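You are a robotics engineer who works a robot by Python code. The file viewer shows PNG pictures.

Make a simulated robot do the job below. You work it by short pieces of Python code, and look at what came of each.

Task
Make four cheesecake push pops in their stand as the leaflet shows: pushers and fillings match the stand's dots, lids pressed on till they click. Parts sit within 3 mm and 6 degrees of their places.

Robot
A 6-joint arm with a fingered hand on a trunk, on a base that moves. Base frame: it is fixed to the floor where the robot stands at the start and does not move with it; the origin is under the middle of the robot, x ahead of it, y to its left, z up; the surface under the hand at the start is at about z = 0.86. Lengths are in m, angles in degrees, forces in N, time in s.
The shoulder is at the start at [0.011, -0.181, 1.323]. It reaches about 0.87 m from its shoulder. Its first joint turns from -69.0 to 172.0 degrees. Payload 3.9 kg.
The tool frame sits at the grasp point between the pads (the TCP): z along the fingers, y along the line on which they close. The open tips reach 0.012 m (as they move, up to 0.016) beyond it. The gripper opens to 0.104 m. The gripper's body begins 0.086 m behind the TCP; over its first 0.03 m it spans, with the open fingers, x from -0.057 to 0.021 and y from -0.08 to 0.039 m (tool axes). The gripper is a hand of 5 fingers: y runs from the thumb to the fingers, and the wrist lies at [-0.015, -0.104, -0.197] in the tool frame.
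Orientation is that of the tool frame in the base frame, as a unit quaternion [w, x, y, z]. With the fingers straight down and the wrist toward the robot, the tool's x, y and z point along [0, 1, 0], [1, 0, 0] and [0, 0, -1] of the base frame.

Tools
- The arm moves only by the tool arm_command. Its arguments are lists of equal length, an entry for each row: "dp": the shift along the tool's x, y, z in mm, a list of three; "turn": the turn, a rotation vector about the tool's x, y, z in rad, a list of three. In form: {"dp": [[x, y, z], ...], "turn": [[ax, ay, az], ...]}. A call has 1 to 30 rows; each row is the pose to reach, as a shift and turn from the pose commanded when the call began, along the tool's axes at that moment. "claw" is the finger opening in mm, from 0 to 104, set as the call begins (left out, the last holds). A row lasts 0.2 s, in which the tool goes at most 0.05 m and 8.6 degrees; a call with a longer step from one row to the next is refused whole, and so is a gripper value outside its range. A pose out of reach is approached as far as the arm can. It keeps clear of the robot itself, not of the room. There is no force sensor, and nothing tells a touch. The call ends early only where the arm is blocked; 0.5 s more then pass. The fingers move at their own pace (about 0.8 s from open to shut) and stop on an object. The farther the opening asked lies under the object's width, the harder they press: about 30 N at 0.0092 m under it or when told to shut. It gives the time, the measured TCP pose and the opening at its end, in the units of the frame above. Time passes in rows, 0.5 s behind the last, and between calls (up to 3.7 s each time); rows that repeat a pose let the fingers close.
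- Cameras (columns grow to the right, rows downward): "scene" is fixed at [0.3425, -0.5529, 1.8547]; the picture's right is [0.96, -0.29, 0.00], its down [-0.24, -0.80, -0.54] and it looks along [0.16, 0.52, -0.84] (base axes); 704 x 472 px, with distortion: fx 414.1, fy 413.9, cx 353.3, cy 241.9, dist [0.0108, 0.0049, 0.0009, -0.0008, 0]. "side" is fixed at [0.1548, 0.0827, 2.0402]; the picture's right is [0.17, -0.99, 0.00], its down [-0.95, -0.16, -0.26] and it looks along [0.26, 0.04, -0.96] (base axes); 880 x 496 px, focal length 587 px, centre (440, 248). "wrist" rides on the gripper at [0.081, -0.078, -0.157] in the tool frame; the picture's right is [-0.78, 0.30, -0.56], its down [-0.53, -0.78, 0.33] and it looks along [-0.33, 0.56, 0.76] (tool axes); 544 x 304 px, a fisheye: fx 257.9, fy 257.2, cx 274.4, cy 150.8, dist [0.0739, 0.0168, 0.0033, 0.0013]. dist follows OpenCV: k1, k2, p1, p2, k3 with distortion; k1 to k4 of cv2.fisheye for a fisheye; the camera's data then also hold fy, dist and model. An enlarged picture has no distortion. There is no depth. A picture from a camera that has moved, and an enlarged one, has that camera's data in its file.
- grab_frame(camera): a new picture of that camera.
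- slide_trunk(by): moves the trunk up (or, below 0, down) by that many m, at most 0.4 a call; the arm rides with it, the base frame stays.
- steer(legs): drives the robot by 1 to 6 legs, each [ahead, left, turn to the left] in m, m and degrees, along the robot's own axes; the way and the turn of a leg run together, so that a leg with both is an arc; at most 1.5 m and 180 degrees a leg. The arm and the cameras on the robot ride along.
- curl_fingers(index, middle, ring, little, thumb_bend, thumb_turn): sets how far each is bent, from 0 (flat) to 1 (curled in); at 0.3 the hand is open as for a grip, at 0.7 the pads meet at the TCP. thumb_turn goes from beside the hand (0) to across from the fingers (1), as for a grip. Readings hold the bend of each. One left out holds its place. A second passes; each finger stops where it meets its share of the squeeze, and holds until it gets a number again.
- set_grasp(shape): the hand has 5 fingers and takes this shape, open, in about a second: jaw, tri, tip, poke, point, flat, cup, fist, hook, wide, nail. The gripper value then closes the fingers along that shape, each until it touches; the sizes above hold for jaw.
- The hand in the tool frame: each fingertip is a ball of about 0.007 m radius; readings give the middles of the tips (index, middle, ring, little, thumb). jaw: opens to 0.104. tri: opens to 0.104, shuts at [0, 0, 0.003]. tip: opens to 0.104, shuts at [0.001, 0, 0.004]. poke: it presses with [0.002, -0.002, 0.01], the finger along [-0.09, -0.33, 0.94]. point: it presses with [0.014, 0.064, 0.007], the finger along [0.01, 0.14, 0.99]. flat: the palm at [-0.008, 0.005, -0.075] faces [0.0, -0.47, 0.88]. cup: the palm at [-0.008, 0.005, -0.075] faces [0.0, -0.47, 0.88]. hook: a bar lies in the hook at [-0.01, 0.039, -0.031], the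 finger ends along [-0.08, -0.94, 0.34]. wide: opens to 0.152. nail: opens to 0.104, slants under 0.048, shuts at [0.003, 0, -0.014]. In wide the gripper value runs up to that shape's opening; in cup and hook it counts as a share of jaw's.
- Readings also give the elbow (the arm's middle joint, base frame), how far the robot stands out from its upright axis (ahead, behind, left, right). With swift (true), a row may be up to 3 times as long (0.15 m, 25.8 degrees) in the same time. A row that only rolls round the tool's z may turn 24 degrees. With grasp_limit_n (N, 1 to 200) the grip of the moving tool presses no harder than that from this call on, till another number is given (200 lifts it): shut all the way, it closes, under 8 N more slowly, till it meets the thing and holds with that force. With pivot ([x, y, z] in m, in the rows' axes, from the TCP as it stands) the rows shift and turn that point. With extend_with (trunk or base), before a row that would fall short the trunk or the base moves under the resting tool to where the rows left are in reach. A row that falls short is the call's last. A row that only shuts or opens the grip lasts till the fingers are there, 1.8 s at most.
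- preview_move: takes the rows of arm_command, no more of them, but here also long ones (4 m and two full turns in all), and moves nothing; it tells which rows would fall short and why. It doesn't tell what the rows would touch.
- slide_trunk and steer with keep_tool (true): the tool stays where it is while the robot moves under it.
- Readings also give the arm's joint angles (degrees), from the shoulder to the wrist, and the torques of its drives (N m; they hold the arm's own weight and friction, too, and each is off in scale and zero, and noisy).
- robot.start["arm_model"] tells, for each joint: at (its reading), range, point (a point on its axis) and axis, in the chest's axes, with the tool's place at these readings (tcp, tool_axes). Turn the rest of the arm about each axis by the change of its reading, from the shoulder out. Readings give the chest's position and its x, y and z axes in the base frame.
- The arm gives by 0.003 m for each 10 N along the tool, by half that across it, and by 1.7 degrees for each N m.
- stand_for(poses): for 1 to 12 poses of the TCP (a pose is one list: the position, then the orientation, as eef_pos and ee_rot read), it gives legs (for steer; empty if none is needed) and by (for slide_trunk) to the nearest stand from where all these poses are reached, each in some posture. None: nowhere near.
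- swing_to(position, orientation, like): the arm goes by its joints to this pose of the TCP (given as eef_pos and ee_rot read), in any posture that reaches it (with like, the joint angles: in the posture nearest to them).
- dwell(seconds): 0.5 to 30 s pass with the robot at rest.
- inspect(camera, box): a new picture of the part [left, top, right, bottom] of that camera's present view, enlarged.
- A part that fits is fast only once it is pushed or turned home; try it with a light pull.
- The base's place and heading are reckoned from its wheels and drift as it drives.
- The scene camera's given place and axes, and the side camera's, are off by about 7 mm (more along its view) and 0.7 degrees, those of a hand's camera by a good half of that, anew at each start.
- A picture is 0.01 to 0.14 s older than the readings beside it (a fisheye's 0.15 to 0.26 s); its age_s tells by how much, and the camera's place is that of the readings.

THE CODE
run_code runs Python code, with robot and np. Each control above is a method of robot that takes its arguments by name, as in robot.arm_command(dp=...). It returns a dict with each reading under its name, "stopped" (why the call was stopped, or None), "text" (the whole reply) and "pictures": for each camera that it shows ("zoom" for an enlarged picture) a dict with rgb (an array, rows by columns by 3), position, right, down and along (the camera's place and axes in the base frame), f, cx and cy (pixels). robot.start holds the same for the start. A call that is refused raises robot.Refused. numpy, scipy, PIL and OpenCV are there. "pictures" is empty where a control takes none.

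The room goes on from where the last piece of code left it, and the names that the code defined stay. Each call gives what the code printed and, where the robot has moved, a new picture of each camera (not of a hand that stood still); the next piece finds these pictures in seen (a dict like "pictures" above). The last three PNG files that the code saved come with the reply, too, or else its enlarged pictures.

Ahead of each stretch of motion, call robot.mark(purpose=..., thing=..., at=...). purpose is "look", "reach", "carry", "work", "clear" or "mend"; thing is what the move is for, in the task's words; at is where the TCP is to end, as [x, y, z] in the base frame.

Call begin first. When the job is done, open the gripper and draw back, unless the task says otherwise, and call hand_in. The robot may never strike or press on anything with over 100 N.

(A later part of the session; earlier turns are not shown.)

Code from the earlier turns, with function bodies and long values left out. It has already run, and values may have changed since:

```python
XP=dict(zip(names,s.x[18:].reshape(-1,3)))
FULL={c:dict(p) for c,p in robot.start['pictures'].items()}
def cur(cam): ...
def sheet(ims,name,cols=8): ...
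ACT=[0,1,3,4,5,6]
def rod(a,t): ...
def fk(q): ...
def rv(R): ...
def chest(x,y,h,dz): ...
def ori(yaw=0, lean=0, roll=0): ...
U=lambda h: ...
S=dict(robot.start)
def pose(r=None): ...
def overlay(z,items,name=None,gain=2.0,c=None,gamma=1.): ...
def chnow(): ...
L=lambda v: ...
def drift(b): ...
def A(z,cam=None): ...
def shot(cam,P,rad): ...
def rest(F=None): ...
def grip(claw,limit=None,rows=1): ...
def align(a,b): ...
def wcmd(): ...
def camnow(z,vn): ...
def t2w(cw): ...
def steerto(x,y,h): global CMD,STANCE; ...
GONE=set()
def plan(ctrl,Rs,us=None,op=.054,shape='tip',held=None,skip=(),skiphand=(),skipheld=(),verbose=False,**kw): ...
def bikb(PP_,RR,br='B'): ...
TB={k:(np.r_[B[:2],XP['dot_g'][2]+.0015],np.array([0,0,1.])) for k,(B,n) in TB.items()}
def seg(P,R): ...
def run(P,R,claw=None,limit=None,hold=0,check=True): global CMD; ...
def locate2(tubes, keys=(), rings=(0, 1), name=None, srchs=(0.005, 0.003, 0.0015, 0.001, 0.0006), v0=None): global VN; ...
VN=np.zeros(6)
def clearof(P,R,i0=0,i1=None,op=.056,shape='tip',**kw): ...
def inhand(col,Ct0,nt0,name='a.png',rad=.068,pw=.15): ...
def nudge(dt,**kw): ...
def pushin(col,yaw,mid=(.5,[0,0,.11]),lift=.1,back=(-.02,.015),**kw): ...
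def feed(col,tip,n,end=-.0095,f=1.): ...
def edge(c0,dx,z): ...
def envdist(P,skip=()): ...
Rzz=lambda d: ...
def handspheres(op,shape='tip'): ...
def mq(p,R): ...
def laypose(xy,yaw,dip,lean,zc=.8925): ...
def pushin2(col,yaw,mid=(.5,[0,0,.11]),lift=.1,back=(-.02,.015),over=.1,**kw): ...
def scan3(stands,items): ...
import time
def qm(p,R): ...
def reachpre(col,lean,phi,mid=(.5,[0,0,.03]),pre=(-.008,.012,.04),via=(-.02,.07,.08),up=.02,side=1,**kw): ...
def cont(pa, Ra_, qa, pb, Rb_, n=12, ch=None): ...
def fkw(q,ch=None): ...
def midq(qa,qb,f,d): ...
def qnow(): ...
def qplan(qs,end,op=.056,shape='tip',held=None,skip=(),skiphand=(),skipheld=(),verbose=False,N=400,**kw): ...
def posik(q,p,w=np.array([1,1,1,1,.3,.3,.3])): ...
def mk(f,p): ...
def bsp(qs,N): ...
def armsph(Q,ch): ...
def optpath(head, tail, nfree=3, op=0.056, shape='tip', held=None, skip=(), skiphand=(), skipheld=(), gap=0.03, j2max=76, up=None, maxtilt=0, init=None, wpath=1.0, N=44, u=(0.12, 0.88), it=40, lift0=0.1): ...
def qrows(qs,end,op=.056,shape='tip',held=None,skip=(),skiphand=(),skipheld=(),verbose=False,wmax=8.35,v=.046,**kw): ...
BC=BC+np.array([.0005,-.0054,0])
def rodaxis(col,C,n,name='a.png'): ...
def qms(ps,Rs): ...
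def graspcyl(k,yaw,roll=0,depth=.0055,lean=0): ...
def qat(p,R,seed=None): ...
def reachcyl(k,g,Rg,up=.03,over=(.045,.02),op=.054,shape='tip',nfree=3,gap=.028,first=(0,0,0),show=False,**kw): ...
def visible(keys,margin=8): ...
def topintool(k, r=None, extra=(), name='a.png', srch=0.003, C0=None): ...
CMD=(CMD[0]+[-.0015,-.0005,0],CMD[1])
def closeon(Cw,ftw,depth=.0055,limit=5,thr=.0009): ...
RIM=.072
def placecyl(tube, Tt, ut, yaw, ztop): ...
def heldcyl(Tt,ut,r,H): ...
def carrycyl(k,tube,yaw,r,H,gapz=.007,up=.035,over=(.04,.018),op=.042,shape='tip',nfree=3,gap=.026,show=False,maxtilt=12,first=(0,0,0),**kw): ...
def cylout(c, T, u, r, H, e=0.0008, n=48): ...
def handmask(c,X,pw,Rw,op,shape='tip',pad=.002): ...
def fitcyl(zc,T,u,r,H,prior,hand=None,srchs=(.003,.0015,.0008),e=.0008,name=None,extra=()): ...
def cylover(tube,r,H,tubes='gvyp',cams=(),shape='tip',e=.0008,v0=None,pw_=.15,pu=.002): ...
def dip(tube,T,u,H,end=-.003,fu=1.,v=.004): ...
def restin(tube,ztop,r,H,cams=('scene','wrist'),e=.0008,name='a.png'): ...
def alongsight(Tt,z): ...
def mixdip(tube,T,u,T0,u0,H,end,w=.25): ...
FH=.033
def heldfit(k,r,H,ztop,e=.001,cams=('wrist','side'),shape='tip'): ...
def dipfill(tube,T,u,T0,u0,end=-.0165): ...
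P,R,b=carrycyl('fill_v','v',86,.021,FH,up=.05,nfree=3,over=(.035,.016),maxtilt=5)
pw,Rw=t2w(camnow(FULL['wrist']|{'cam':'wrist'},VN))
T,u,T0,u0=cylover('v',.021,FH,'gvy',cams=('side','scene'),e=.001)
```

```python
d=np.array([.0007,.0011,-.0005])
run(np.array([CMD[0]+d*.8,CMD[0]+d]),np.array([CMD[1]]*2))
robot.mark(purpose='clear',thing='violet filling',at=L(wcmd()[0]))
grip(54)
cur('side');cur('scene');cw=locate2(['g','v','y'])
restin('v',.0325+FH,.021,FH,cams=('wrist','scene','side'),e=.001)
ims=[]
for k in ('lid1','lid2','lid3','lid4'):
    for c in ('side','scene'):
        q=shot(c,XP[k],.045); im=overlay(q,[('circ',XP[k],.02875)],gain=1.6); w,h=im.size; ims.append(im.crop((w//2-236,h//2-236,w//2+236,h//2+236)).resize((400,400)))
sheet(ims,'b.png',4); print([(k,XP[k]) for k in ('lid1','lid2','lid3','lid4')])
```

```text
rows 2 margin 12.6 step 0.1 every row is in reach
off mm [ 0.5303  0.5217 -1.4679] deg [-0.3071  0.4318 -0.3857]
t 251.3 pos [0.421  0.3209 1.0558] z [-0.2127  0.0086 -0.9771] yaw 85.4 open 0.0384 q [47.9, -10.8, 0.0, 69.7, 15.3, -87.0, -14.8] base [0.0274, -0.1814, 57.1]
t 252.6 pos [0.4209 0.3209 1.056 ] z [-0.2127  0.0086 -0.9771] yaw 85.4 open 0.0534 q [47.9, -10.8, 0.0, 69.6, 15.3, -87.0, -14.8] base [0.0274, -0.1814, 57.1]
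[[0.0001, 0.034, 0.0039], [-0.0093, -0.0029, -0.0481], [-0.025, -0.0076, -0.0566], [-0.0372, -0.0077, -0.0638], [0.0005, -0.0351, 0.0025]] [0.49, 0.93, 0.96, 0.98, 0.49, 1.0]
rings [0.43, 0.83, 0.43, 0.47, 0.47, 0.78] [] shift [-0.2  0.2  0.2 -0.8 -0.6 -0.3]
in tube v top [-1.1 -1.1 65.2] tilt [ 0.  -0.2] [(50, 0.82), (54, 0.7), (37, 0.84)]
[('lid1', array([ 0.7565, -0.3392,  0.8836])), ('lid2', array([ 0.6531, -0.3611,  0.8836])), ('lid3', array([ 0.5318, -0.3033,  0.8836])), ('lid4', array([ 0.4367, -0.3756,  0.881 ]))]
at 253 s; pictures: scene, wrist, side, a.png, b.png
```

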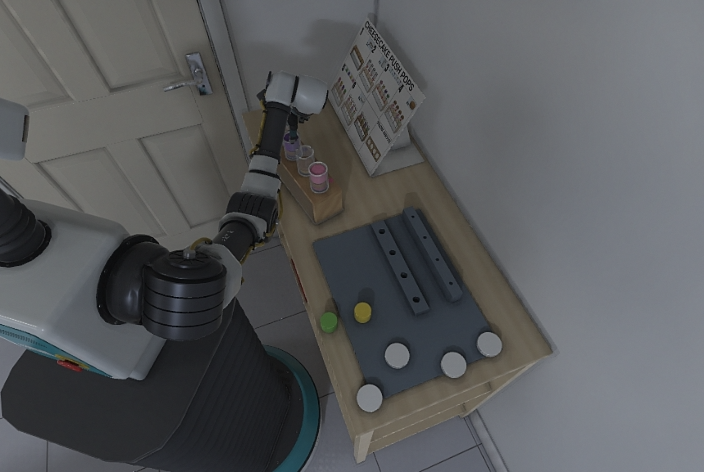

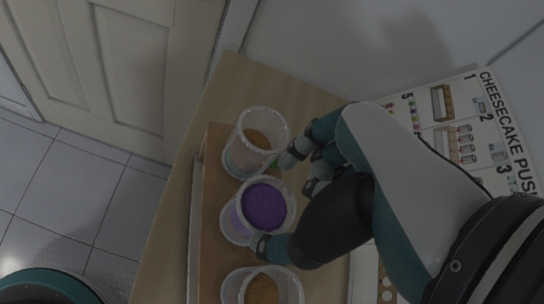

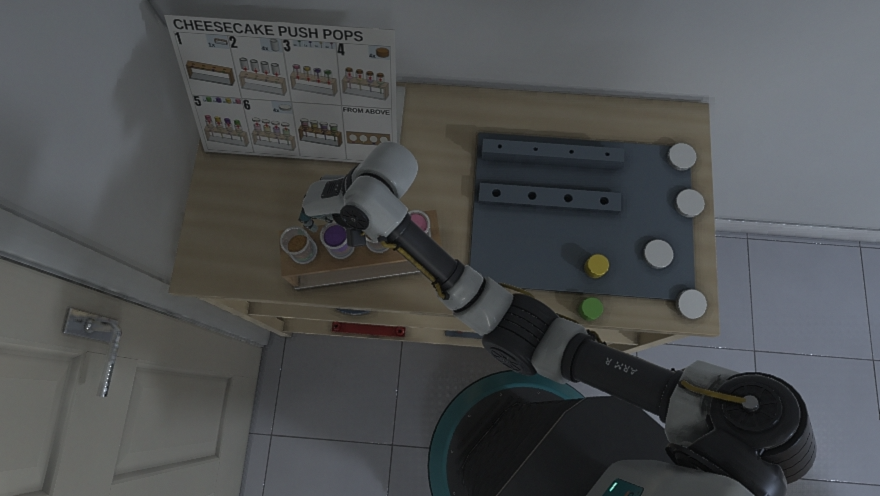

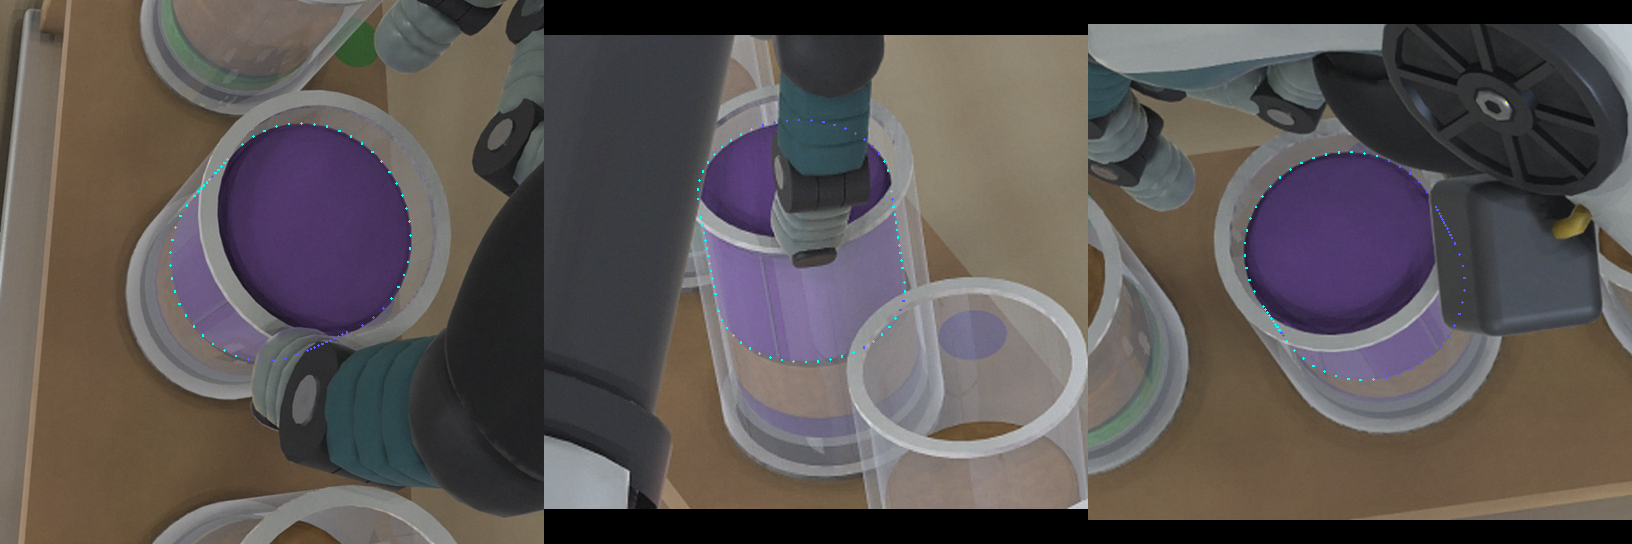

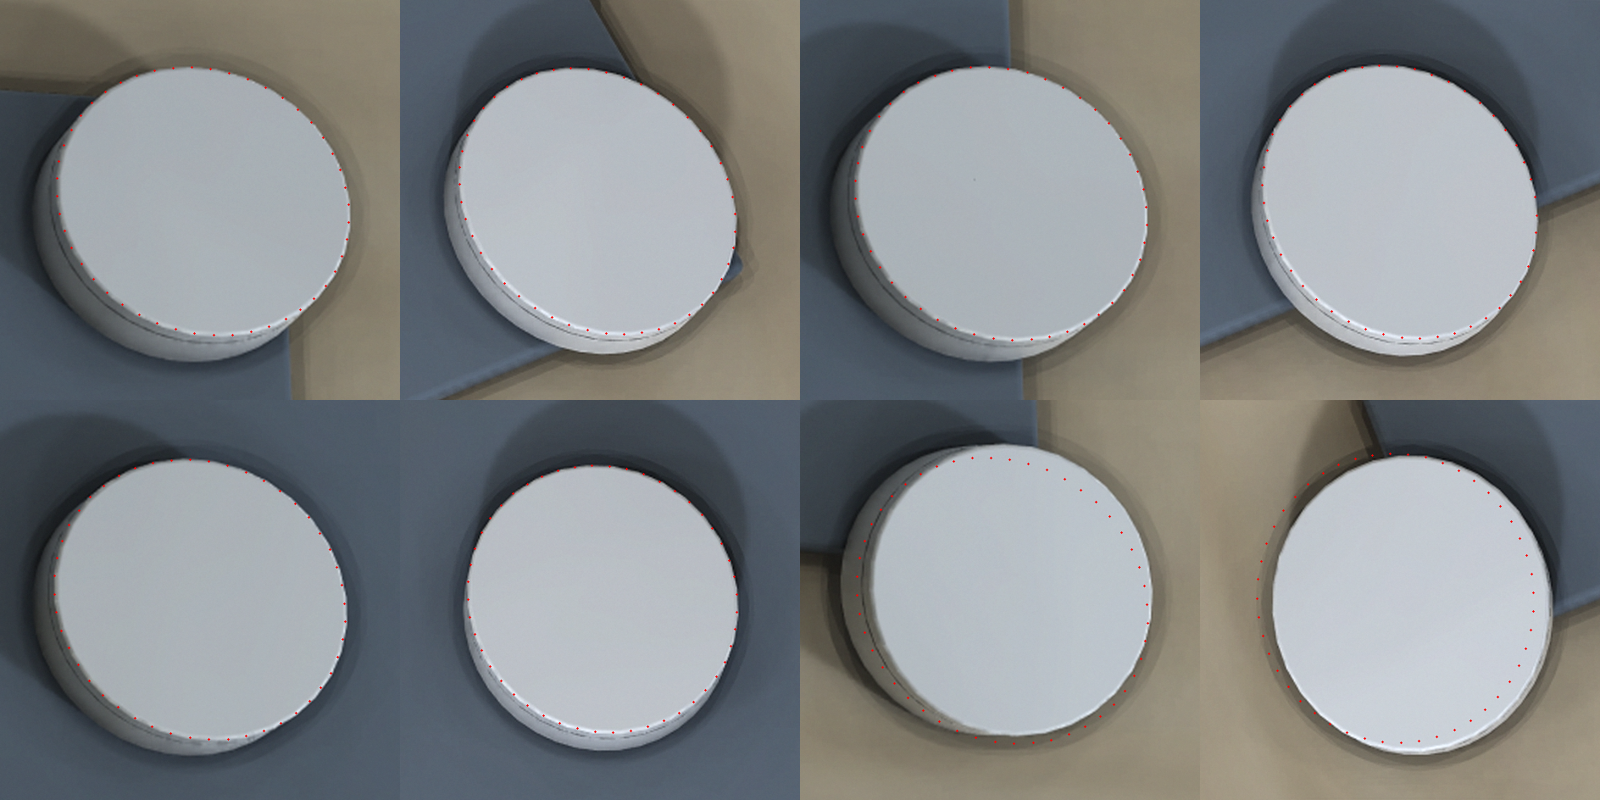

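```python
LID={}
up=np.array([0,0,1.])
zc=[(q,A(q)) for q in [shot(c,XP['lid3']-U(.006),.05) for c in ('side','scene')]]
for H in (.012,.0125,.013,.0135,.014):
  for r in (.0286,.0288,.029):
    T0=np.r_[XP['lid3'][:2],.8712+H]; T,u,inl=fitcyl(zc,T0,up,r,H,lambda T,m:np.r_[np.tile((m-up)*.05,4)],e=.0008); print(H,r,np.round((T-T0)*1000,2),inl)
```

```text
0.012 0.0286 [-0.09  0.08  1.94] [(56, 0.52), (56, 0.52)]
0.012 0.0288 [0.02 0.04 1.19] [(56, 0.68), (56, 0.7)]
0.012 0.029 [0.03 0.05 0.43] [(56, 0.93), (56, 0.98)]
0.0125 0.0286 [-0.13  0.08  1.44] [(56, 0.5), (56, 0.5)]
0.0125 0.0288 [0.02 0.04 0.66] [(56, 0.71), (56, 0.73)]
0.0125 0.029 [0.02 0.05 0.01] [(56, 1.0), (56, 1.0)]
0.013 0.0286 [-0.17  0.07  0.95] [(56, 0.5), (56, 0.48)]
0.013 0.0288 [0.01 0.03 0.1 ] [(56, 0.79), (56, 0.84)]
0.013 0.029 [ 0.03  0.04 -0.31] [(56, 1.0), (56, 1.0)]
0.0135 0.0286 [-0.22  0.05  0.4 ] [(56, 0.52), (56, 0.48)]
0.0135 0.0288 [-0.    0.03 -0.42] [(56, 1.0), (56, 1.0)]
0.0135 0.029 [ 0.05  0.04 -0.63] [(56, 1.0), (56, 1.0)]
0.014 0.0286 [-0.27  0.03 -0.24] [(56, 0.62), (56, 0.55)]
0.014 0.0288 [ 0.01  0.02 -0.79] [(56, 1.0), (56, 1.0)]
0.014 0.029 [ 0.06  0.05 -0.98] [(56, 1.0), (56, 1.0)]
at 253 s; pictures: 1239_zoom.png, 1240_zoom.png
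```

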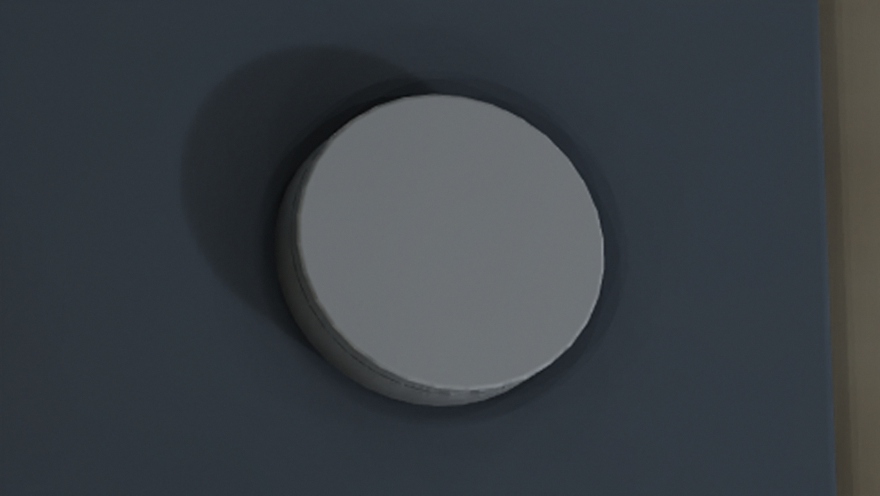

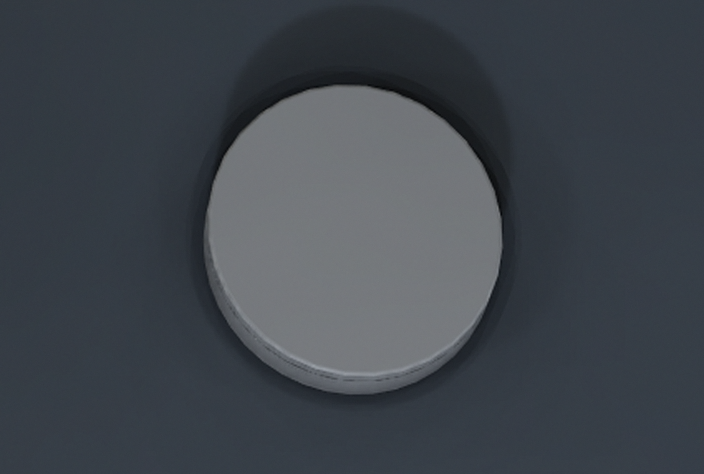

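```python
LR,LH=.029,.0128
for k in ('lid1','lid2','lid3','lid4'):
    zc=[(q,A(q)) for q in [shot(c,XP[k]-U(.006),.05) for c in ('side','scene')]]
    T0=np.r_[XP[k][:2],.8838] if k!='lid4' else np.array([.4385,-.377,.882]); u0=up if k!='lid4' else np.array([-.12,-.08,.99])
    T,u,inl=fitcyl(zc,T0,u0/np.linalg.norm(u0),LR,LH,lambda T,m:np.r_[(m-u0)*.0002],e=.0008,srchs=(.005,.003,.0015,.0008),name='a.png'); print(k,T,np.degrees(u[:2]),inl); LID[k]=(T,u)
```

```text
lid1 [ 0.7564 -0.3392  0.8836] [-1.319   0.0432] [(56, 1.0), (56, 1.0)]
lid2 [ 0.6529 -0.361   0.884 ] [-1.2204  0.4413] [(56, 1.0), (56, 1.0)]
lid3 [ 0.5317 -0.3033  0.8838] [-1.0617  0.3408] [(56, 1.0), (56, 1.0)]
lid4 [ 0.4392 -0.3773  0.8804] [-9.0415 -3.8628] [(56, 1.0), (56, 1.0)]
at 253 s; pictures: a.png
```

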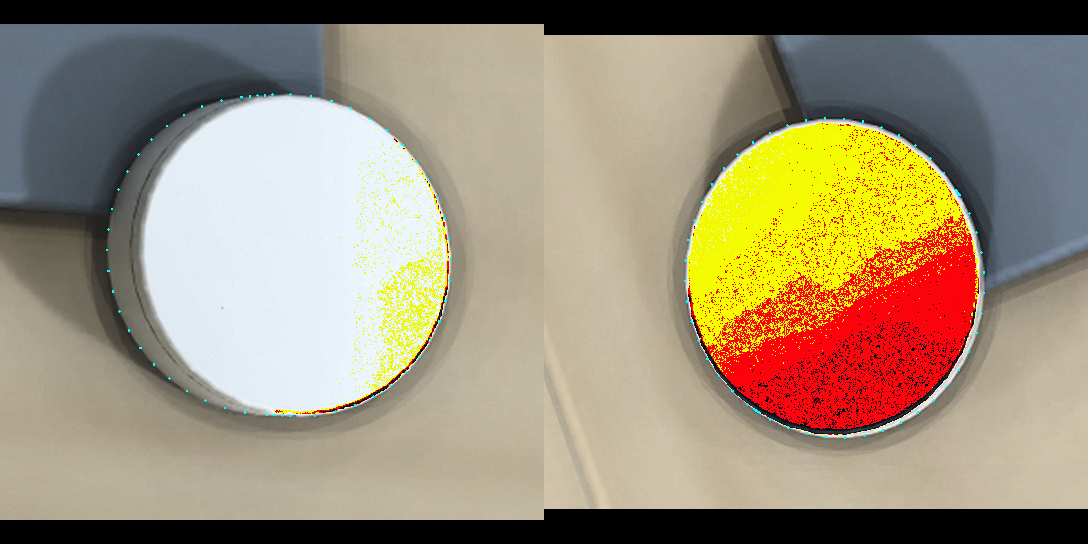

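```python
_ov=overlay
def overlay(z,items,name=None,gain=2.0,c=None,gamma=1.): return _ov(z,items,name,float(gain),c,gamma)
LR,LH=.02887,.0133
for k in ('lid1','lid2','lid3','lid4'):
    zc=[(q,A(q)) for q in [shot(c,XP[k]-U(.006),.05) for c in ('side','scene')]]
    T0,u0=LID[k]; T,u,inl=fitcyl(zc,T0,u0,LR,LH,lambda T,m:np.r_[(m-u0)*.0002],e=.0008,srchs=(.0015,.0008)); print(k,T,np.degrees(u[:2]),inl); LID[k]=(T,u if k=='lid4' else up)
XP['lid4']=LID['lid4'][0].copy()
items={}
for r in (0,12,-12):
    for k in ('fill_y','fill_g','lid1','lid2','lid3'): items[k,r]=(XP[k]-U(.002),[(y,0,r) for y in range(-45,106,15)],U(.04))
    items['lid4',r]=(XP['lid4']-U(.002),[align(up,LID['lid4'][1])@ori(y,0,r) for y in range(-45,106,15)],U(.04))
    for k in 'gy': items['F'+k,r]=(TB[k][0]+U(.087),[(y,0,r) for y in range(30,121,15)],U(.045))
    for k in 'gvyp': items['L'+k,r]=(TB[k][0]+U(.065),[(y,0,r) for y in (20,35,50,60,68)],U(.05))
stands=[(x,y,h,.03) for x in (-.11,-.08,-.05,-.02) for y in (-.05,-.09,-.13,-.17) for h in (35,40,45,50)]
t0=time.time(); M,O=scan3(stands,items); print(time.time()-t0)
KI={k:i for i,k in enumerate(items)}; M2,O2,S2,IT2=M,O,stands,items
import itertools
res=[]
for si,st in enumerate(stands):
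    f={k:max(min(M[si,KI['fill_'+k,r]],M[si,KI['F'+k,r]]) for r in (0,12,-12)) for k in 'yg'}
    pr={(l,t):max(min(M[si,KI[l,r]],M[si,KI['L'+t,r]]) for r in (0,12,-12)) for l in ('lid1','lid2','lid3','lid4') for t in 'gvyp'}
    best=max(itertools.permutations('gvyp'),key=lambda p:sorted(pr['lid%d'%(i+1),t] for i,t in enumerate(p)))
    b3=max(itertools.permutations('gvy'),key=lambda p:sorted(pr['lid%d'%(i+1),t] for i,t in enumerate(p)))
    v4=[pr['lid%d'%(i+1),t] for i,t in enumerate(best)]; v3=[pr['lid%d'%(i+1),t] for i,t in enumerate(b3)]
    res.append((min(f['y'],f['g'],*v4),min(f['y'],f['g'],*v3),st,np.round([f['y'],f['g']]),best,np.round(v4),b3,np.round(v3)))
for x in sorted(res,key=lambda x:-x[0])[:6]: print(x[2:])
print()
for x in sorted(res,key=lambda x:-x[1])[:8]: print(x[2:])
```

```text
lid1 [ 0.7563 -0.3392  0.8839] [-1.2521  0.0482] [(56, 1.0), (56, 1.0)]
lid2 [ 0.6529 -0.361   0.8842] [-1.0642  0.5096] [(56, 1.0), (56, 1.0)]
lid3 [ 0.5317 -0.3032  0.8841] [-0.6102  0.4773] [(56, 1.0), (56, 1.0)]
lid4 [ 0.4391 -0.3773  0.8806] [-9.5971 -3.501 ] [(56, 1.0), (56, 1.0)]
37.97592043876648
((-0.05, -0.17, 45, 0.03), array([17., -2.]), ('g', 'v', 'y', 'p'), array([-4.,  6., 12., -2.]), ('g', 'v', 'y'), array([-4.,  6., 12.]))
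((-0.05, -0.13, 40, 0.03), array([14., -2.]), ('v', 'y', 'p', 'g'), array([ 3.,  8., 16., -9.]), ('g', 'v', 'y'), array([-1.,  3.,  8.]))
((-0.02, -0.17, 45, 0.03), array([15., -1.]), ('v', 'y', 'p', 'g'), array([  3.,   7.,  15., -10.]), ('g', 'v', 'y'), array([-2.,  3.,  7.]))
((-0.02, -0.13, 35, 0.03), array([ 7., -9.]), ('g', 'v', 'y', 'p'), array([ -8., -13., -10.,  -1.]), ('g', 'v', 'y'), array([ -8., -13., -10.]))
((-0.02, -0.13, 40, 0.03), array([12., -2.]), ('v', 'y', 'p', 'g'), array([ -7.,  -2.,   9., -19.]), ('g', 'v', 'y'), array([-4., -7., -2.]))
((-0.11, -0.05, 35, 0.03), array([17.,  5.]), ('g', 'v', 'p', 'y'), array([-99.,   8.,  20.,  15.]), ('g', 'v', 'y'), array([-99.,   8.,  15.]))

((-0.05, -0.13, 50, 0.03), array([18., 10.]), ('v', 'y', 'p', 'g'), array([ 13.,  14.,  10., -99.]), ('v', 'y', 'g'), array([13., 14.,  8.]))
((-0.05, -0.05, 50, 0.03), array([12., 10.]), ('v', 'p', 'g', 'y'), array([ 18.,  14.,   9., -99.]), ('v', 'g', 'y'), array([18.,  8.,  9.]))
((-0.05, -0.09, 50, 0.03), array([16., 12.]), ('y', 'p', 'g', 'v'), array([ 18.,  14.,   8., -99.]), ('v', 'y', 'g'), array([15.,  9.,  8.]))
((-0.05, -0.17, 50, 0.03), array([20.,  6.]), ('y', 'v', 'p', 'g'), array([ 17.,  11.,  19., -99.]), ('y', 'g', 'v'), array([17.,  5., 11.]))
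((-0.05, -0.09, 45, 0.03), array([15.,  9.]), ('y', 'v', 'p', 'g'), array([ 17.,   9.,  16., -99.]), ('y', 'g', 'v'), array([17.,  4.,  9.]))
((-0.05, -0.13, 45, 0.03), array([16.,  5.]), ('v', 'y', 'p', 'g'), array([  7.,  14.,  18., -99.]), ('g', 'v', 'y'), array([ 3.,  7., 14.]))
((-0.02, -0.17, 50, 0.03), array([17.,  5.]), ('y', 'v', 'p', 'g'), array([ 13.,   8.,  11., -99.]), ('g', 'v', 'y'), array([4., 8., 3.]))
((-0.08, -0.17, 50, 0.03), array([23.,  5.]), ('g', 'p', 'y', 'v'), array([  3.,  24.,  20., -99.]), ('g', 'v', 'y'), array([ 3., 14., 20.]))
at 253 s; pictures: 1254_zoom.png, 1255_zoom.png, 1256_zoom.png
```

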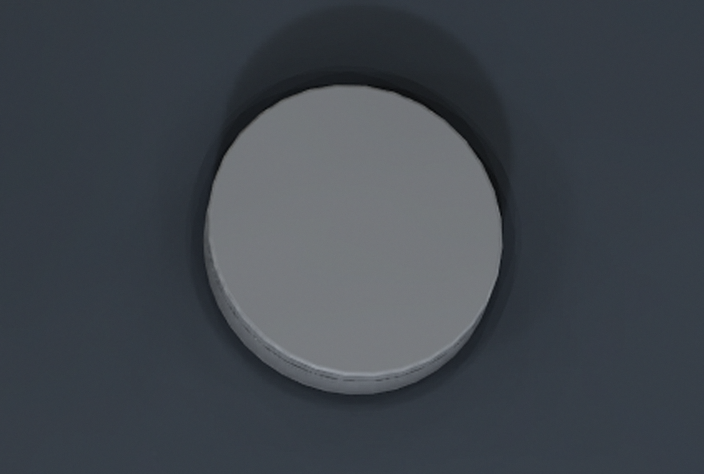

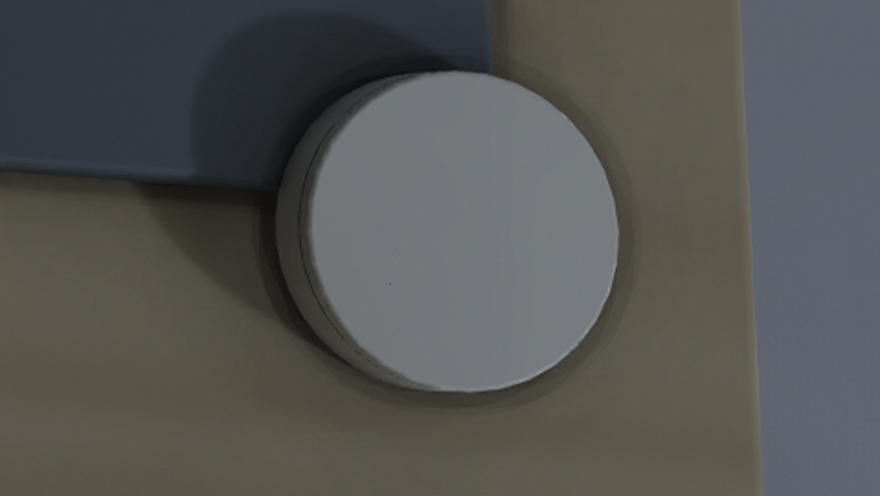

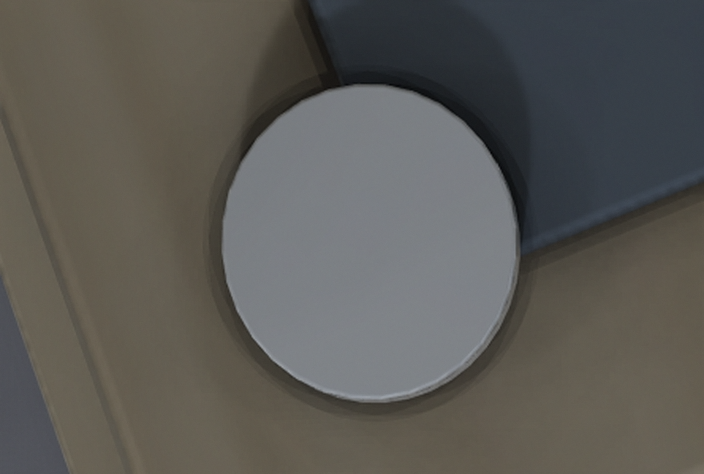

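```python
def qmsat(st,ps,Rs):
    c,Rz=chest(*st); q,m,_=bikb((np.array(ps)-c)@Rz,Rz.T@np.array(Rs))
    return q,np.minimum.reduce([m,80-q[:,1],-q[:,5]-5,2*(q[:,1]+.45*q[:,0]-1)])
def table(st,name,p,ys,rolls,upz,pre=np.eye(3)):
    for r in rolls:
        Rs=[pre@ori(y,0,r) for y in ys]; q,m=qmsat(st,[p]*len(ys),Rs); q2,m2=qmsat(st,[p+U(upz)]*len(ys),Rs); mm=np.minimum(m,m2)
        print(name,r,dict(zip(ys,mm.clip(-9).round().astype(int).tolist())),np.round(q[mm.argmax(),ACT]).astype(int))
for st in ((-.055,-.10,47,.03),(-.05,-.11,50,.03)):
    print(st)
    for k in ('fill_y','fill_g','lid1','lid2','lid3'): table(st,k,XP[k]-U(.002),list(range(-45,91,15)),(0,10),.04)
    for k in 'gvyp': table(st,'tube '+k,TB[k][0]+U(.07),[30,40,50,60,68,80,90],(0,10),.06)
```

```text
(-0.055, -0.1, 47, 0.03)
fill_y 0 {-45: 7, -30: 17, -15: 21, 0: 13, 15: -9, 30: -9, 45: -9, 60: -9, 75: -9, 90: -9} [-23  36 116  -3 -80  81]
fill_y 10 {-45: 16, -30: 21, -15: 11, 0: -9, 15: -9, 30: -9, 45: -9, 60: -9, 75: -9, 90: -9} [-25  35 116  -6 -81  99]
fill_g 0 {-45: 6, -30: 8, -15: 12, 0: 10, 15: -9, 30: -9, 45: -9, 60: -9, 75: -9, 90: -9} [-31  22 125 -17 -82  77]
fill_g 10 {-45: 3, -30: 9, -15: 10, 0: -9, 15: -9, 30: -9, 45: -9, 60: -9, 75: -9, 90: -9} [-40  30 126 -14 -70  92]
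lid1 0 {-45: -9, -30: -9, -15: 11, 0: 5, 15: -9, 30: -9, 45: -9, 60: -9, 75: -9, 90: -9} [ 32  46  26  22 -38  30]
lid1 10 {-45: 13, -30: 19, -15: 15, 0: -9, 15: -9, 30: -9, 45: -9, 60: -9, 75: -9, 90: -9} [ 24  47  34  21 -40  55]
lid2 0 {-45: 18, -30: 9, -15: -9, 0: -9, 15: -9, 30: -9, 45: 0, 60: 9, 75: -9, 90: -9} [ -8  53  72  17 -68  91]
lid2 10 {-45: 7, -30: -9, -15: -9, 0: -9, 15: -9, 30: 1, 45: -9, 60: -9, 75: -9, 90: -9} [-20  58  77  20 -56 106]
lid3 0 {-45: -9, -30: -9, -15: -9, 0: -9, 15: -9, 30: -9, 45: -9, 60: -9, 75: -9, 90: -9} [-31  55 104  14 -80 114]
lid3 10 {-45: -9, -30: -9, -15: -9, 0: -9, 15: -9, 30: -9, 45: -9, 60: -9, 75: -9, 90: -2} [-16  70  64 121 -68 -83]
tube g 0 {30: -9, 40: -9, 50: -7, 60: -3, 68: 1, 80: 4, 90: 6} [ 55 -16  52  10 -76 -32]
tube g 10 {30: -9, 40: -7, 50: -2, 60: 3, 68: 5, 80: 8, 90: 10} [ 61 -12  42  21 -76 -30]
tube v 0 {30: -9, 40: -9, 50: -7, 60: -2, 68: 2, 80: 9, 90: 11} [ 46 -11  71  13 -87 -34]
tube v 10 {30: -9, 40: -6, 50: 0, 60: 7, 68: 11, 80: 13, 90: 15} [ 50  -7  64  24 -89 -30]
tube y 0 {30: -9, 40: -6, 50: -1, 60: 6, 68: 11, 80: 16, 90: 14} [ 37  -6  87  13 -91 -26]
tube y 10 {30: -4, 40: 2, 50: 9, 60: 16, 68: 17, 80: 14, 90: 12} [ 37  -4  87  16 -90 -11]
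tube p 0 {30: 0, 40: 5, 50: 12, 60: 14, 68: 13, 80: 11, 90: 9} [ 29  -3  99   5 -92 -10]
tube p 10 {30: 8, 40: 16, 50: 15, 60: 14, 68: 13, 80: 11, 90: 9} [ 27  -3 101   1 -90  11]
(-0.05, -0.11, 50, 0.03)
fill_y 0 {-45: 6, -30: 16, -15: 19, 0: -9, 15: -9, 30: -9, 45: -9, 60: -9, 75: -9, 90: -9} [-27  40 117  -2 -81  87]
fill_y 10 {-45: 15, -30: 19, -15: -9, 0: -9, 15: -9, 30: -9, 45: -9, 60: -9, 75: -9, 90: -9} [-29  38 118  -5 -81 105]
fill_g 0 {-45: 4, -30: 7, -15: 11, 0: 9, 15: -9, 30: -9, 45: -9, 60: -9, 75: -9, 90: -9} [-34  23 126 -18 -83  81]
fill_g 10 {-45: 2, -30: 8, -15: 9, 0: -9, 15: -9, 30: -9, 45: -9, 60: -9, 75: -9, 90: -9} [-43  30 127 -16 -70  96]
lid1 0 {-45: -9, -30: 18, -15: 24, 0: 21, 15: -9, 30: -9, 45: -9, 60: -9, 75: -9, 90: -9} [ 17  50  39  26 -42  40]
lid1 10 {-45: 24, -30: 23, -15: 20, 0: 13, 15: -9, 30: -9, 45: -9, 60: -9, 75: -9, 90: -9} [ 18  47  39  12 -49  80]
lid2 0 {-45: 8, -30: -9, -15: -9, 0: -9, 15: -9, 30: -9, 45: -9, 60: 2, 75: -9, 90: -9} [-18  58  77  22 -66 100]
lid2 10 {-45: -9, -30: -9, -15: -9, 0: -9, 15: -9, 30: -7, 45: 4, 60: -9, 75: -9, 90: -9} [ -1  66  37 116 -56 -62]
lid3 0 {-45: -9, -30: -9, -15: -9, 0: -9, 15: -9, 30: -9, 45: -9, 60: -9, 75: -9, 90: -9} [-39  63 107  18 -78 125]
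lid3 10 {-45: -9, -30: -9, -15: -9, 0: -9, 15: -9, 30: -9, 45: -9, 60: -9, 75: -9, 90: -9} [-55  73 109  13 -64 149]
tube g 0 {30: -6, 40: -5, 50: -3, 60: 1, 68: 3, 80: 6, 90: 8} [ 54 -14  54  10 -76 -30]
tube g 10 {30: -7, 40: -3, 50: 2, 60: 6, 68: 7, 80: 10, 90: 12} [ 59 -11  45  21 -77 -29]
tube v 0 {30: -9, 40: -7, 50: -3, 60: 2, 68: 6, 80: 11, 90: 13} [ 45  -9  72  14 -87 -32]
tube v 10 {30: -7, 40: -2, 50: 4, 60: 11, 68: 13, 80: 16, 90: 18} [ 49  -5  66  25 -89 -28]
tube y 0 {30: -6, 40: -2, 50: 3, 60: 9, 68: 15, 80: 15, 90: 14} [ 36  -4  88  14 -92 -24]
tube y 10 {30: 0, 40: 6, 50: 13, 60: 18, 68: 17, 80: 14, 90: 12} [ 34  -4  90  10 -89  -2]
tube p 0 {30: 4, 40: 9, 50: 15, 60: 13, 68: 12, 80: 11, 90: 10} [ 28  -4 101  -3 -91  -1]
tube p 10 {30: 12, 40: 15, 50: 14, 60: 14, 68: 13, 80: 12, 90: 9} [ 26  -1 103   1 -91  14]
at 253 s; pictures: none, as the robot has not moved
```

```python
items={}
for r in (0,10):
    for k in ('fill_y','fill_g'): items[k,r]=(XP[k]-U(.002),[(y,0,r) for y in range(-30,16,10)],U(.04))
    for k in ('lid1','lid2'): items[k,r]=(XP[k]-U(.002),[(y,0,r) for y in range(-70,1,10)],U(.04))
    for k in 'gy': items['F'+k,r]=(TB[k][0]+U(.087),[(y,0,r) for y in (70,85,100)],U(.045))
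    for k in 'gv': items['L'+k,r]=(TB[k][0]+U(.065),[(y,0,r) for y in (60,68,76)],U(.05))
stands=[(x,y,h,.03) for x in (-.07,-.055,-.04,-.025) for y in (-.05,-.075,-.10,-.125) for h in (45,48,51,54)]
M,O=scan3(stands,items); KI={k:i for i,k in enumerate(items)}; res=[]
for si,st in enumerate(stands):
    def pair(a,b):
        r=max((0,10),key=lambda r:min(M[si,KI[a,r]],M[si,KI[b,r]])); return min(M[si,KI[a,r]],M[si,KI[b,r]]),(a,b,r,items[a,r][1][O[si,KI[a,r]]][0],items[b,r][1][O[si,KI[b,r]]][0])
    ps=[pair('fill_y','Fy'),pair('fill_g','Fg')]+max([pair('lid1','Lg'),pair('lid2','Lv')],[pair('lid1','Lv'),pair('lid2','Lg')],key=lambda x:min(y[0] for y in x))
    res.append((min(p[0] for p in ps),st,[(round(p[0]),)+p[1] for p in ps]))
for x in sorted(res,key=lambda x:-x[0])[:8]: print(x[1:])
items={}
for r in (0,10,-10):
    items['lid3',r]=(XP['lid3']-U(.002),[(y,0,r) for y in range(-70,21,10)],U(.04))
    items['lid4',r]=(XP['lid4']-U(.002),[align(up,LID['lid4'][1])@ori(y,0,r) for y in range(-70,21,10)],U(.04))
    for k in 'yp': items['L'+k,r]=(TB[k][0]+U(.065),[(y,0,r) for y in (45,60,68,76)],U(.05))
stands=[(x,y,h,.03) for x in (-.13,-.10,-.07) for y in (-.06,-.10,-.14,-.18) for h in (33,37,41,45)]
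M,O=scan3(stands,items); KI={k:i for i,k in enumerate(items)}; res=[]
for si,st in enumerate(stands):
    def pair(a,b):
        r=max((0,10,-10),key=lambda r:min(M[si,KI[a,r]],M[si,KI[b,r]])); return min(M[si,KI[a,r]],M[si,KI[b,r]]),(a,b,r,-70+10*int(O[si,KI[a,r]]),items[b,r][1][O[si,KI[b,r]]][0])
    ps=max([pair('lid3','Ly'),pair('lid4','Lp')],[pair('lid3','Lp'),pair('lid4','Ly')],key=lambda x:min(y[0] for y in x))
    res.append((min(p[0] for p in ps),st,[(round(p[0]),)+p[1] for p in ps]))
print()
for x in sorted(res,key=lambda x:-x[0])[:10]: print(x[1:])
```

```text
((-0.07, -0.125, 54, 0.03), [(19, 'fill_y', 'Fy', 0, -20, 70), (12, 'fill_g', 'Fg', 0, -30, 100), (15, 'lid1', 'Lg', 10, -30, 76), (17, 'lid2', 'Lv', 10, -70, 76)])
((-0.07, -0.125, 51, 0.03), [(19, 'fill_y', 'Fy', 10, -30, 70), (13, 'fill_g', 'Fg', 10, -30, 85), (12, 'lid1', 'Lg', 10, -30, 76), (17, 'lid2', 'Lv', 10, -70, 76)])
((-0.055, -0.125, 54, 0.03), [(18, 'fill_y', 'Fy', 0, -20, 70), (12, 'fill_g', 'Fg', 0, -30, 100), (14, 'lid1', 'Lg', 10, -40, 76), (15, 'lid2', 'Lv', 0, -70, 76)])
((-0.07, -0.1, 54, 0.03), [(13, 'fill_y', 'Fy', 0, -30, 70), (12, 'fill_g', 'Fg', 0, -30, 100), (15, 'lid1', 'Lg', 10, -30, 76), (18, 'lid2', 'Lv', 0, -70, 76)])
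((-0.055, -0.1, 51, 0.03), [(16, 'fill_y', 'Fy', 0, -20, 70), (12, 'fill_g', 'Fg', 0, -30, 100), (11, 'lid1', 'Lg', 10, -30, 76), (16, 'lid2', 'Lv', 10, -70, 76)])
((-0.055, -0.1, 54, 0.03), [(13, 'fill_y', 'Fy', 0, -30, 70), (11, 'fill_g', 'Fg', 0, -30, 100), (14, 'lid1', 'Lg', 10, -40, 76), (16, 'lid2', 'Lv', 0, -70, 76)])
((-0.055, -0.125, 51, 0.03), [(18, 'fill_y', 'Fy', 10, -30, 70), (11, 'fill_g', 'Fg', 0, -10, 100), (11, 'lid1', 'Lg', 10, -30, 76), (16, 'lid2', 'Lv', 10, -70, 76)])
((-0.04, -0.1, 54, 0.03), [(14, 'fill_y', 'Fy', 0, -30, 70), (10, 'fill_g', 'Fg', 0, -30, 100), (13, 'lid1', 'Lg', 10, -60, 76), (9, 'lid2', 'Lv', 0, -70, 76)])

((-0.13, -0.1, 41, 0.03), [(21, 'lid3', 'Ly', 10, -50, 76), (20, 'lid4', 'Lp', -10, -70, 76)])
((-0.13, -0.14, 45, 0.03), [(22, 'lid3', 'Ly', 10, -50, 76), (20, 'lid4', 'Lp', -10, -70, 76)])
((-0.13, -0.06, 37, 0.03), [(19, 'lid3', 'Ly', 10, -50, 76), (20, 'lid4', 'Lp', -10, -70, 76)])
((-0.13, -0.18, 45, 0.03), [(18, 'lid3', 'Ly', 10, -30, 68), (24, 'lid4', 'Lp', 10, -70, 76)])
((-0.13, -0.14, 41, 0.03), [(18, 'lid3', 'Ly', 10, -40, 76), (24, 'lid4', 'Lp', 10, -70, 76)])
((-0.1, -0.18, 45, 0.03), [(17, 'lid3', 'Ly', 10, -30, 76), (20, 'lid4', 'Lp', 10, -70, 76)])
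((-0.13, -0.1, 37, 0.03), [(16, 'lid3', 'Ly', 10, -40, 76), (22, 'lid4', 'Lp', 10, -70, 68)])
((-0.1, -0.14, 41, 0.03), [(15, 'lid3', 'Ly', 10, -40, 76), (19, 'lid4', 'Lp', 10, -70, 76)])
((-0.13, -0.06, 33, 0.03), [(15, 'lid3', 'Ly', 10, -40, 76), (21, 'lid4', 'Lp', 10, -70, 68)])
((-0.07, -0.18, 45, 0.03), [(14, 'lid3', 'Ly', 10, -30, 76), (18, 'lid4', 'Lp', 10, -70, 76)])
at 253 s; pictures: none, as the robot has not moved
```

```python
items={}
ysl=list(range(-100,-19,10))
for r in (0,10,-10):
    if r>=0:
        for k in ('fill_y','fill_g'): items[k,r]=(XP[k]-U(.002),[(y,0,r) for y in range(-30,16,15)],U(.04))
        for k in 'gy': items['F'+k,r]=(TB[k][0]+U(.087),[(y,0,r) for y in (70,85,100)],U(.045))
    for k in ('lid1','lid2','lid3'): items[k,r]=(XP[k]-U(.002),[(y,0,r) for y in ysl],U(.03))
    items['lid4',r]=(XP['lid4']-U(.002),[align(up,LID['lid4'][1])@ori(y,0,r) for y in ysl],U(.03))
    for k in 'gvyp': items['L'+k,r]=(TB[k][0]+U(.065),[(y,0,r) for y in (60,68,76)],U(.05))
stands=[(x,y,h,.03) for x in (-.10,-.08,-.06) for y in (-.09,-.12,-.15,-.18) for h in (44,47,50,53)]
M,O=scan3(stands,items); KI={k:i for i,k in enumerate(items)}; res=[]
for si,st in enumerate(stands):
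    def pair(a,b):
        rs=[r for r in (0,10,-10) if (a,r) in KI]; r=max(rs,key=lambda r:min(M[si,KI[a,r]],M[si,KI[b,r]]))
        return min(M[si,KI[a,r]],M[si,KI[b,r]]),(a,b,r,ysl[O[si,KI[a,r]]] if a[0]=='l' else -30+15*int(O[si,KI[a,r]]),items[b,r][1][O[si,KI[b,r]]][0])
    ps=[pair('fill_y','Fy'),pair('fill_g','Fg')]+max([[pair('lid%d'%(i+1),'L'+t) for i,t in enumerate(p)] for p in itertools.permutations('gvyp')],key=lambda x:sorted(y[0] for y in x))
    res.append((min(p[0] for p in ps),st,[(round(p[0]),)+p[1] for p in ps]))
for x in sorted(res,key=lambda x:-x[0])[:8]: print(x[1:])
```

```text
((-0.06, -0.15, 44, 0.03), [(17, 'fill_y', 'Fy', 10, -15, 100), (0, 'fill_g', 'Fg', 0, 15, 70), (1, 'lid1', 'Lg', 10, -20, 60), (14, 'lid2', 'Ly', 10, -50, 76), (19, 'lid3', 'Lp', 10, -40, 68), (8, 'lid4', 'Lv', 10, -70, 76)])
((-0.1, -0.09, 44, 0.03), [(20, 'fill_y', 'Fy', 10, -30, 70), (8, 'fill_g', 'Fg', 10, -30, 70), (-99, 'lid1', 'Lg', 0, -100, 76), (21, 'lid2', 'Ly', 10, -60, 76), (20, 'lid3', 'Lp', -10, -30, 68), (-99, 'lid4', 'Lv', 0, -100, 76)])
((-0.1, -0.09, 47, 0.03), [(20, 'fill_y', 'Fy', 0, -15, 70), (14, 'fill_g', 'Fg', 10, -30, 85), (-99, 'lid1', 'Lg', 0, -100, 76), (23, 'lid2', 'Ly', 10, -70, 60), (21, 'lid3', 'Lp', -10, -40, 60), (-99, 'lid4', 'Lv', 0, -100, 76)])
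((-0.1, -0.09, 50, 0.03), [(19, 'fill_y', 'Fy', 0, -30, 70), (16, 'fill_g', 'Fg', 0, -30, 100), (-99, 'lid1', 'Lg', 0, -100, 76), (22, 'lid2', 'Ly', 10, -80, 60), (22, 'lid3', 'Lv', 10, -80, 76), (-99, 'lid4', 'Lp', 0, -100, 60)])
((-0.1, -0.09, 53, 0.03), [(13, 'fill_y', 'Fy', 0, -30, 70), (15, 'fill_g', 'Fg', 0, -30, 100), (-99, 'lid1', 'Lg', 0, -100, 76), (24, 'lid2', 'Lv', 10, -80, 76), (19, 'lid3', 'Ly', -10, -60, 68), (-99, 'lid4', 'Lp', 0, -100, 68)])
((-0.1, -0.12, 44, 0.03), [(21, 'fill_y', 'Fy', 10, -15, 85), (4, 'fill_g', 'Fg', 0, -15, 70), (-99, 'lid1', 'Lg', 0, -100, 68), (13, 'lid2', 'Lv', 10, -60, 76), (20, 'lid3', 'Ly', 10, -50, 76), (15, 'lid4', 'Lp', -10, -90, 76)])
((-0.1, -0.12, 47, 0.03), [(22, 'fill_y', 'Fy', 10, -30, 70), (10, 'fill_g', 'Fg', 10, -30, 70), (-99, 'lid1', 'Lg', 0, -100, 76), (23, 'lid2', 'Ly', 10, -70, 76), (22, 'lid3', 'Lp', -10, -30, 76), (-99, 'lid4', 'Lv', 0, -100, 76)])
((-0.1, -0.12, 50, 0.03), [(22, 'fill_y', 'Fy', 10, -30, 70), (13, 'fill_g', 'Fg', 10, -30, 70), (-99, 'lid1', 'Lg', 0, -100, 76), (24, 'lid2', 'Ly', 10, -70, 68), (22, 'lid3', 'Lp', -10, -40, 60), (-99, 'lid4', 'Lv', 0, -100, 76)])
at 253 s; pictures: none, as the robot has not moved
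```

```python
a,Ra=wcmd()
tgt=a+np.array([.012,-.02,.05])
robot.mark(purpose='clear',thing='violet filling',at=L(tgt))
P,R=plan([a+U(.03),tgt],[Ra],op=.054); run(P,R)
st=(-.06,-.125,51.)
x0,y0,h0=S['robot x, y, heading']; Rz=rod(np.array([0,0,1.]),np.radians(st[2]-h0)); after=Rz@(CMD[0]-[x0,y0,0])+[st[0],st[1],0]; print(after)
robot.mark(purpose='reach',thing='yellow filling',at=L(after))
steerto(*st)
print('CMD by base',CMD[0],'pose',pose()[0],'rest',rest(cur('wrist'))[0])
cur('side');cur('scene')
cw=locate2(['g','v','y','p'],name='b.png',srchs=(.008,.005,.003,.0015,.001,.0006))
pw,Rw=t2w(cw); print('true-cmd',(pw-wcmd()[0])*1000,np.degrees(rv(Rw@wcmd()[1].T)))
Rz,t=drift(BC); print('true-rest',(pw-(Rz@rest()[0]+t))*1000,np.degrees(rv(Rw@(Rz@rest()[1]).T)))
```

```text
rows 8 margin 12.5 step 2.7 end [ 50.  -8.  77.  18. -95. -13.]
  clear [(12, 'hand', 'tube v', 'row 0', 'sph 11'), (14, 'hand', 'tube g', 'row 0', 'sph 0'), (20, 'hand', 'tube y', 'row 0', 'sph 11'), (84, 'hand', 'stand', 'row 0', 'sph 0')]
rows 8 margin 12.5 step 2.7 every row is in reach
off mm [-0.3079 -1.6413 -1.7679] deg [-0.3071  0.4318 -0.3857]
t 254.4 pos [0.4321 0.2987 1.1055] z [-0.2127  0.0086 -0.9771] yaw 85.4 open 0.0537 q [49.7, -8.9, 0.0, 76.8, 17.2, -95.5, -12.5] base [0.0274, -0.1814, 57.1]
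[0.3939 0.311  1.1073]
after steer off mm [-4.7845  0.2205 -0.3843] [-0.2647  0.4313 -0.535 ]
t 256.3 pos [0.3923 0.3129 1.1061] z [-0.211   0.0294 -0.977 ] yaw 79.6 open 0.0537 q [49.7, -8.8, 0.0, 76.7, 17.3, -95.5, -12.6] base [-0.0523, -0.1257, 51.4]
CMD by base [0.3986 0.3134 1.1073] pose [0.3923 0.3129 1.1061] rest [0.3938 0.3137 1.1069]
rings [0.54, 0.74, 0.36, 0.54, 0.47, 0.88] [] shift [-2.5 -1.6 -1.3 -2.2 -0.8 -1. ]
true-cmd [-7.8624  0.0945  0.2725] [-0.4078  0.4199 -0.5166]
true-rest [-3.0772 -0.1112  0.6568] [-0.1418 -0.0098  0.019 ]
at 256 s; pictures: scene, wrist, side, b.png
```

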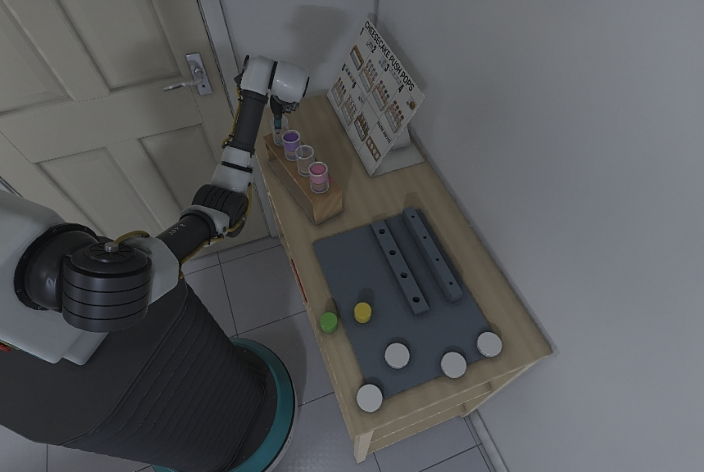

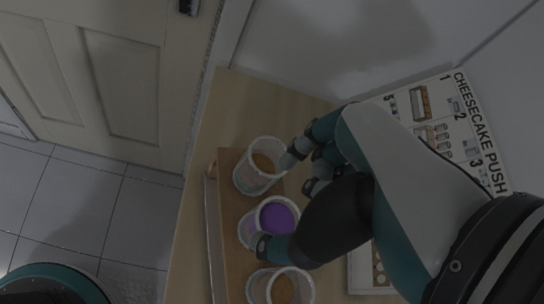

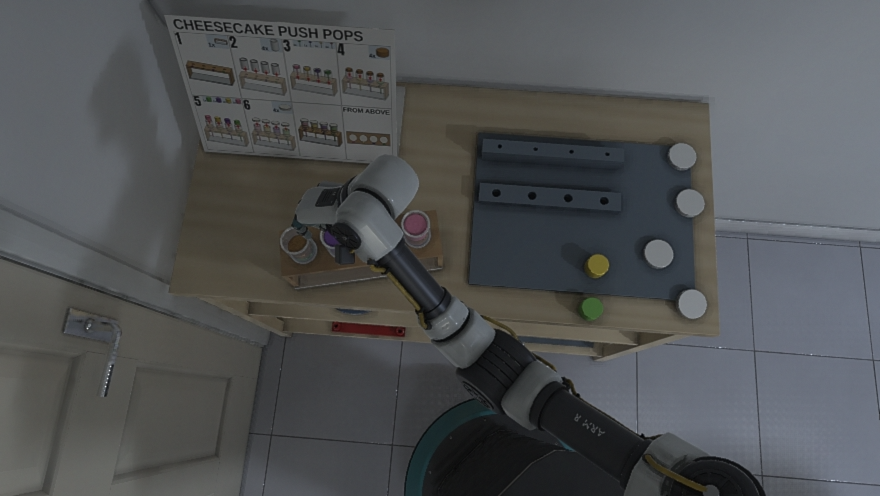

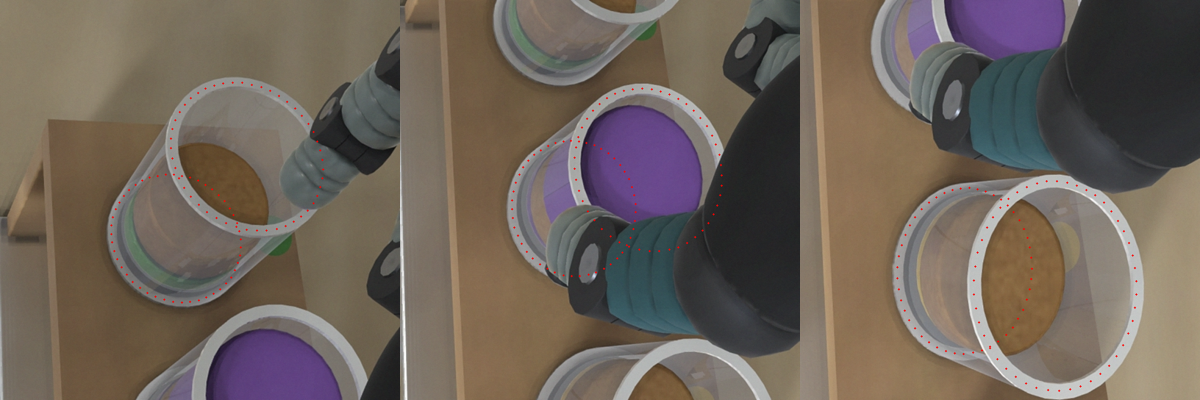

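```python
cur('side');cur('scene')
print('rest',rest(cur('wrist'))[0],'CMD',CMD[0], 'seen',rest(seen['wrist'])[0])
cw=locate2(['g','v','y','p'],srchs=(.008,.005,.003,.0015,.001,.0006))
pw,Rw=t2w(cw); print('true-cmd',(pw-wcmd()[0])*1000,np.degrees(rv(Rw@wcmd()[1].T)))
Rz,t=drift(BC); print('true-rest',(pw-(Rz@rest()[0]+t))*1000,np.degrees(rv(Rw@(Rz@rest()[1]).T)))
print(S['chest position'],S['chest axes'],S['robot x, y, heading'])
ch=chnow(); p,R_,_,_=fk(np.array(S['joint angles'],float)); print('fk',ch[0]+ch[1]@p, 'chest by base',chest(*S['robot x, y, heading'],.03)[0])
t_=robot.preview_move(dp=[[0,0,0]],turn=[[0,0,0]]); print({k:v for k,v in t_.items() if k not in ('pictures','text')})
```

```text
rest [0.3938 0.3137 1.1069] CMD [0.3986 0.3134 1.1073] seen [0.3938 0.3137 1.1069]
rings [0.53, 0.74, 0.36, 0.56, 0.47, 0.88] [] shift [-2.5 -1.5 -1.3 -2.1 -0.7 -1. ]
true-cmd [-7.8633  0.0915  0.2731] [-0.4033  0.4196 -0.5163]
true-rest [-3.0781 -0.1143  0.6574] [-0.1373 -0.0102  0.0192]
[-0.0702, -0.1485, 1.3506] [[0.6271, 0.7789, -0.002], [-0.7789, 0.6271, 0.0013], [0.0023, 0.0008, 1.0]] [-0.0523, -0.1257, 51.4]
fk [0.3917 0.3143 1.1074] chest by base [-0.0674 -0.1465  1.3517]
{'stopped': None, 'every row is in reach': '', 'fingertips at the last pose, as now bent (base frame)': [[0.398, 0.347, 1.102], [0.411, 0.307, 1.151], [0.427, 0.3, 1.154], [0.439, 0.297, 1.159], [0.386, 0.279, 1.103]]}
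at 256 s; pictures: scene, wrist, side, 1273_zoom.png, 1274_zoom.png, 1275_zoom.png
```

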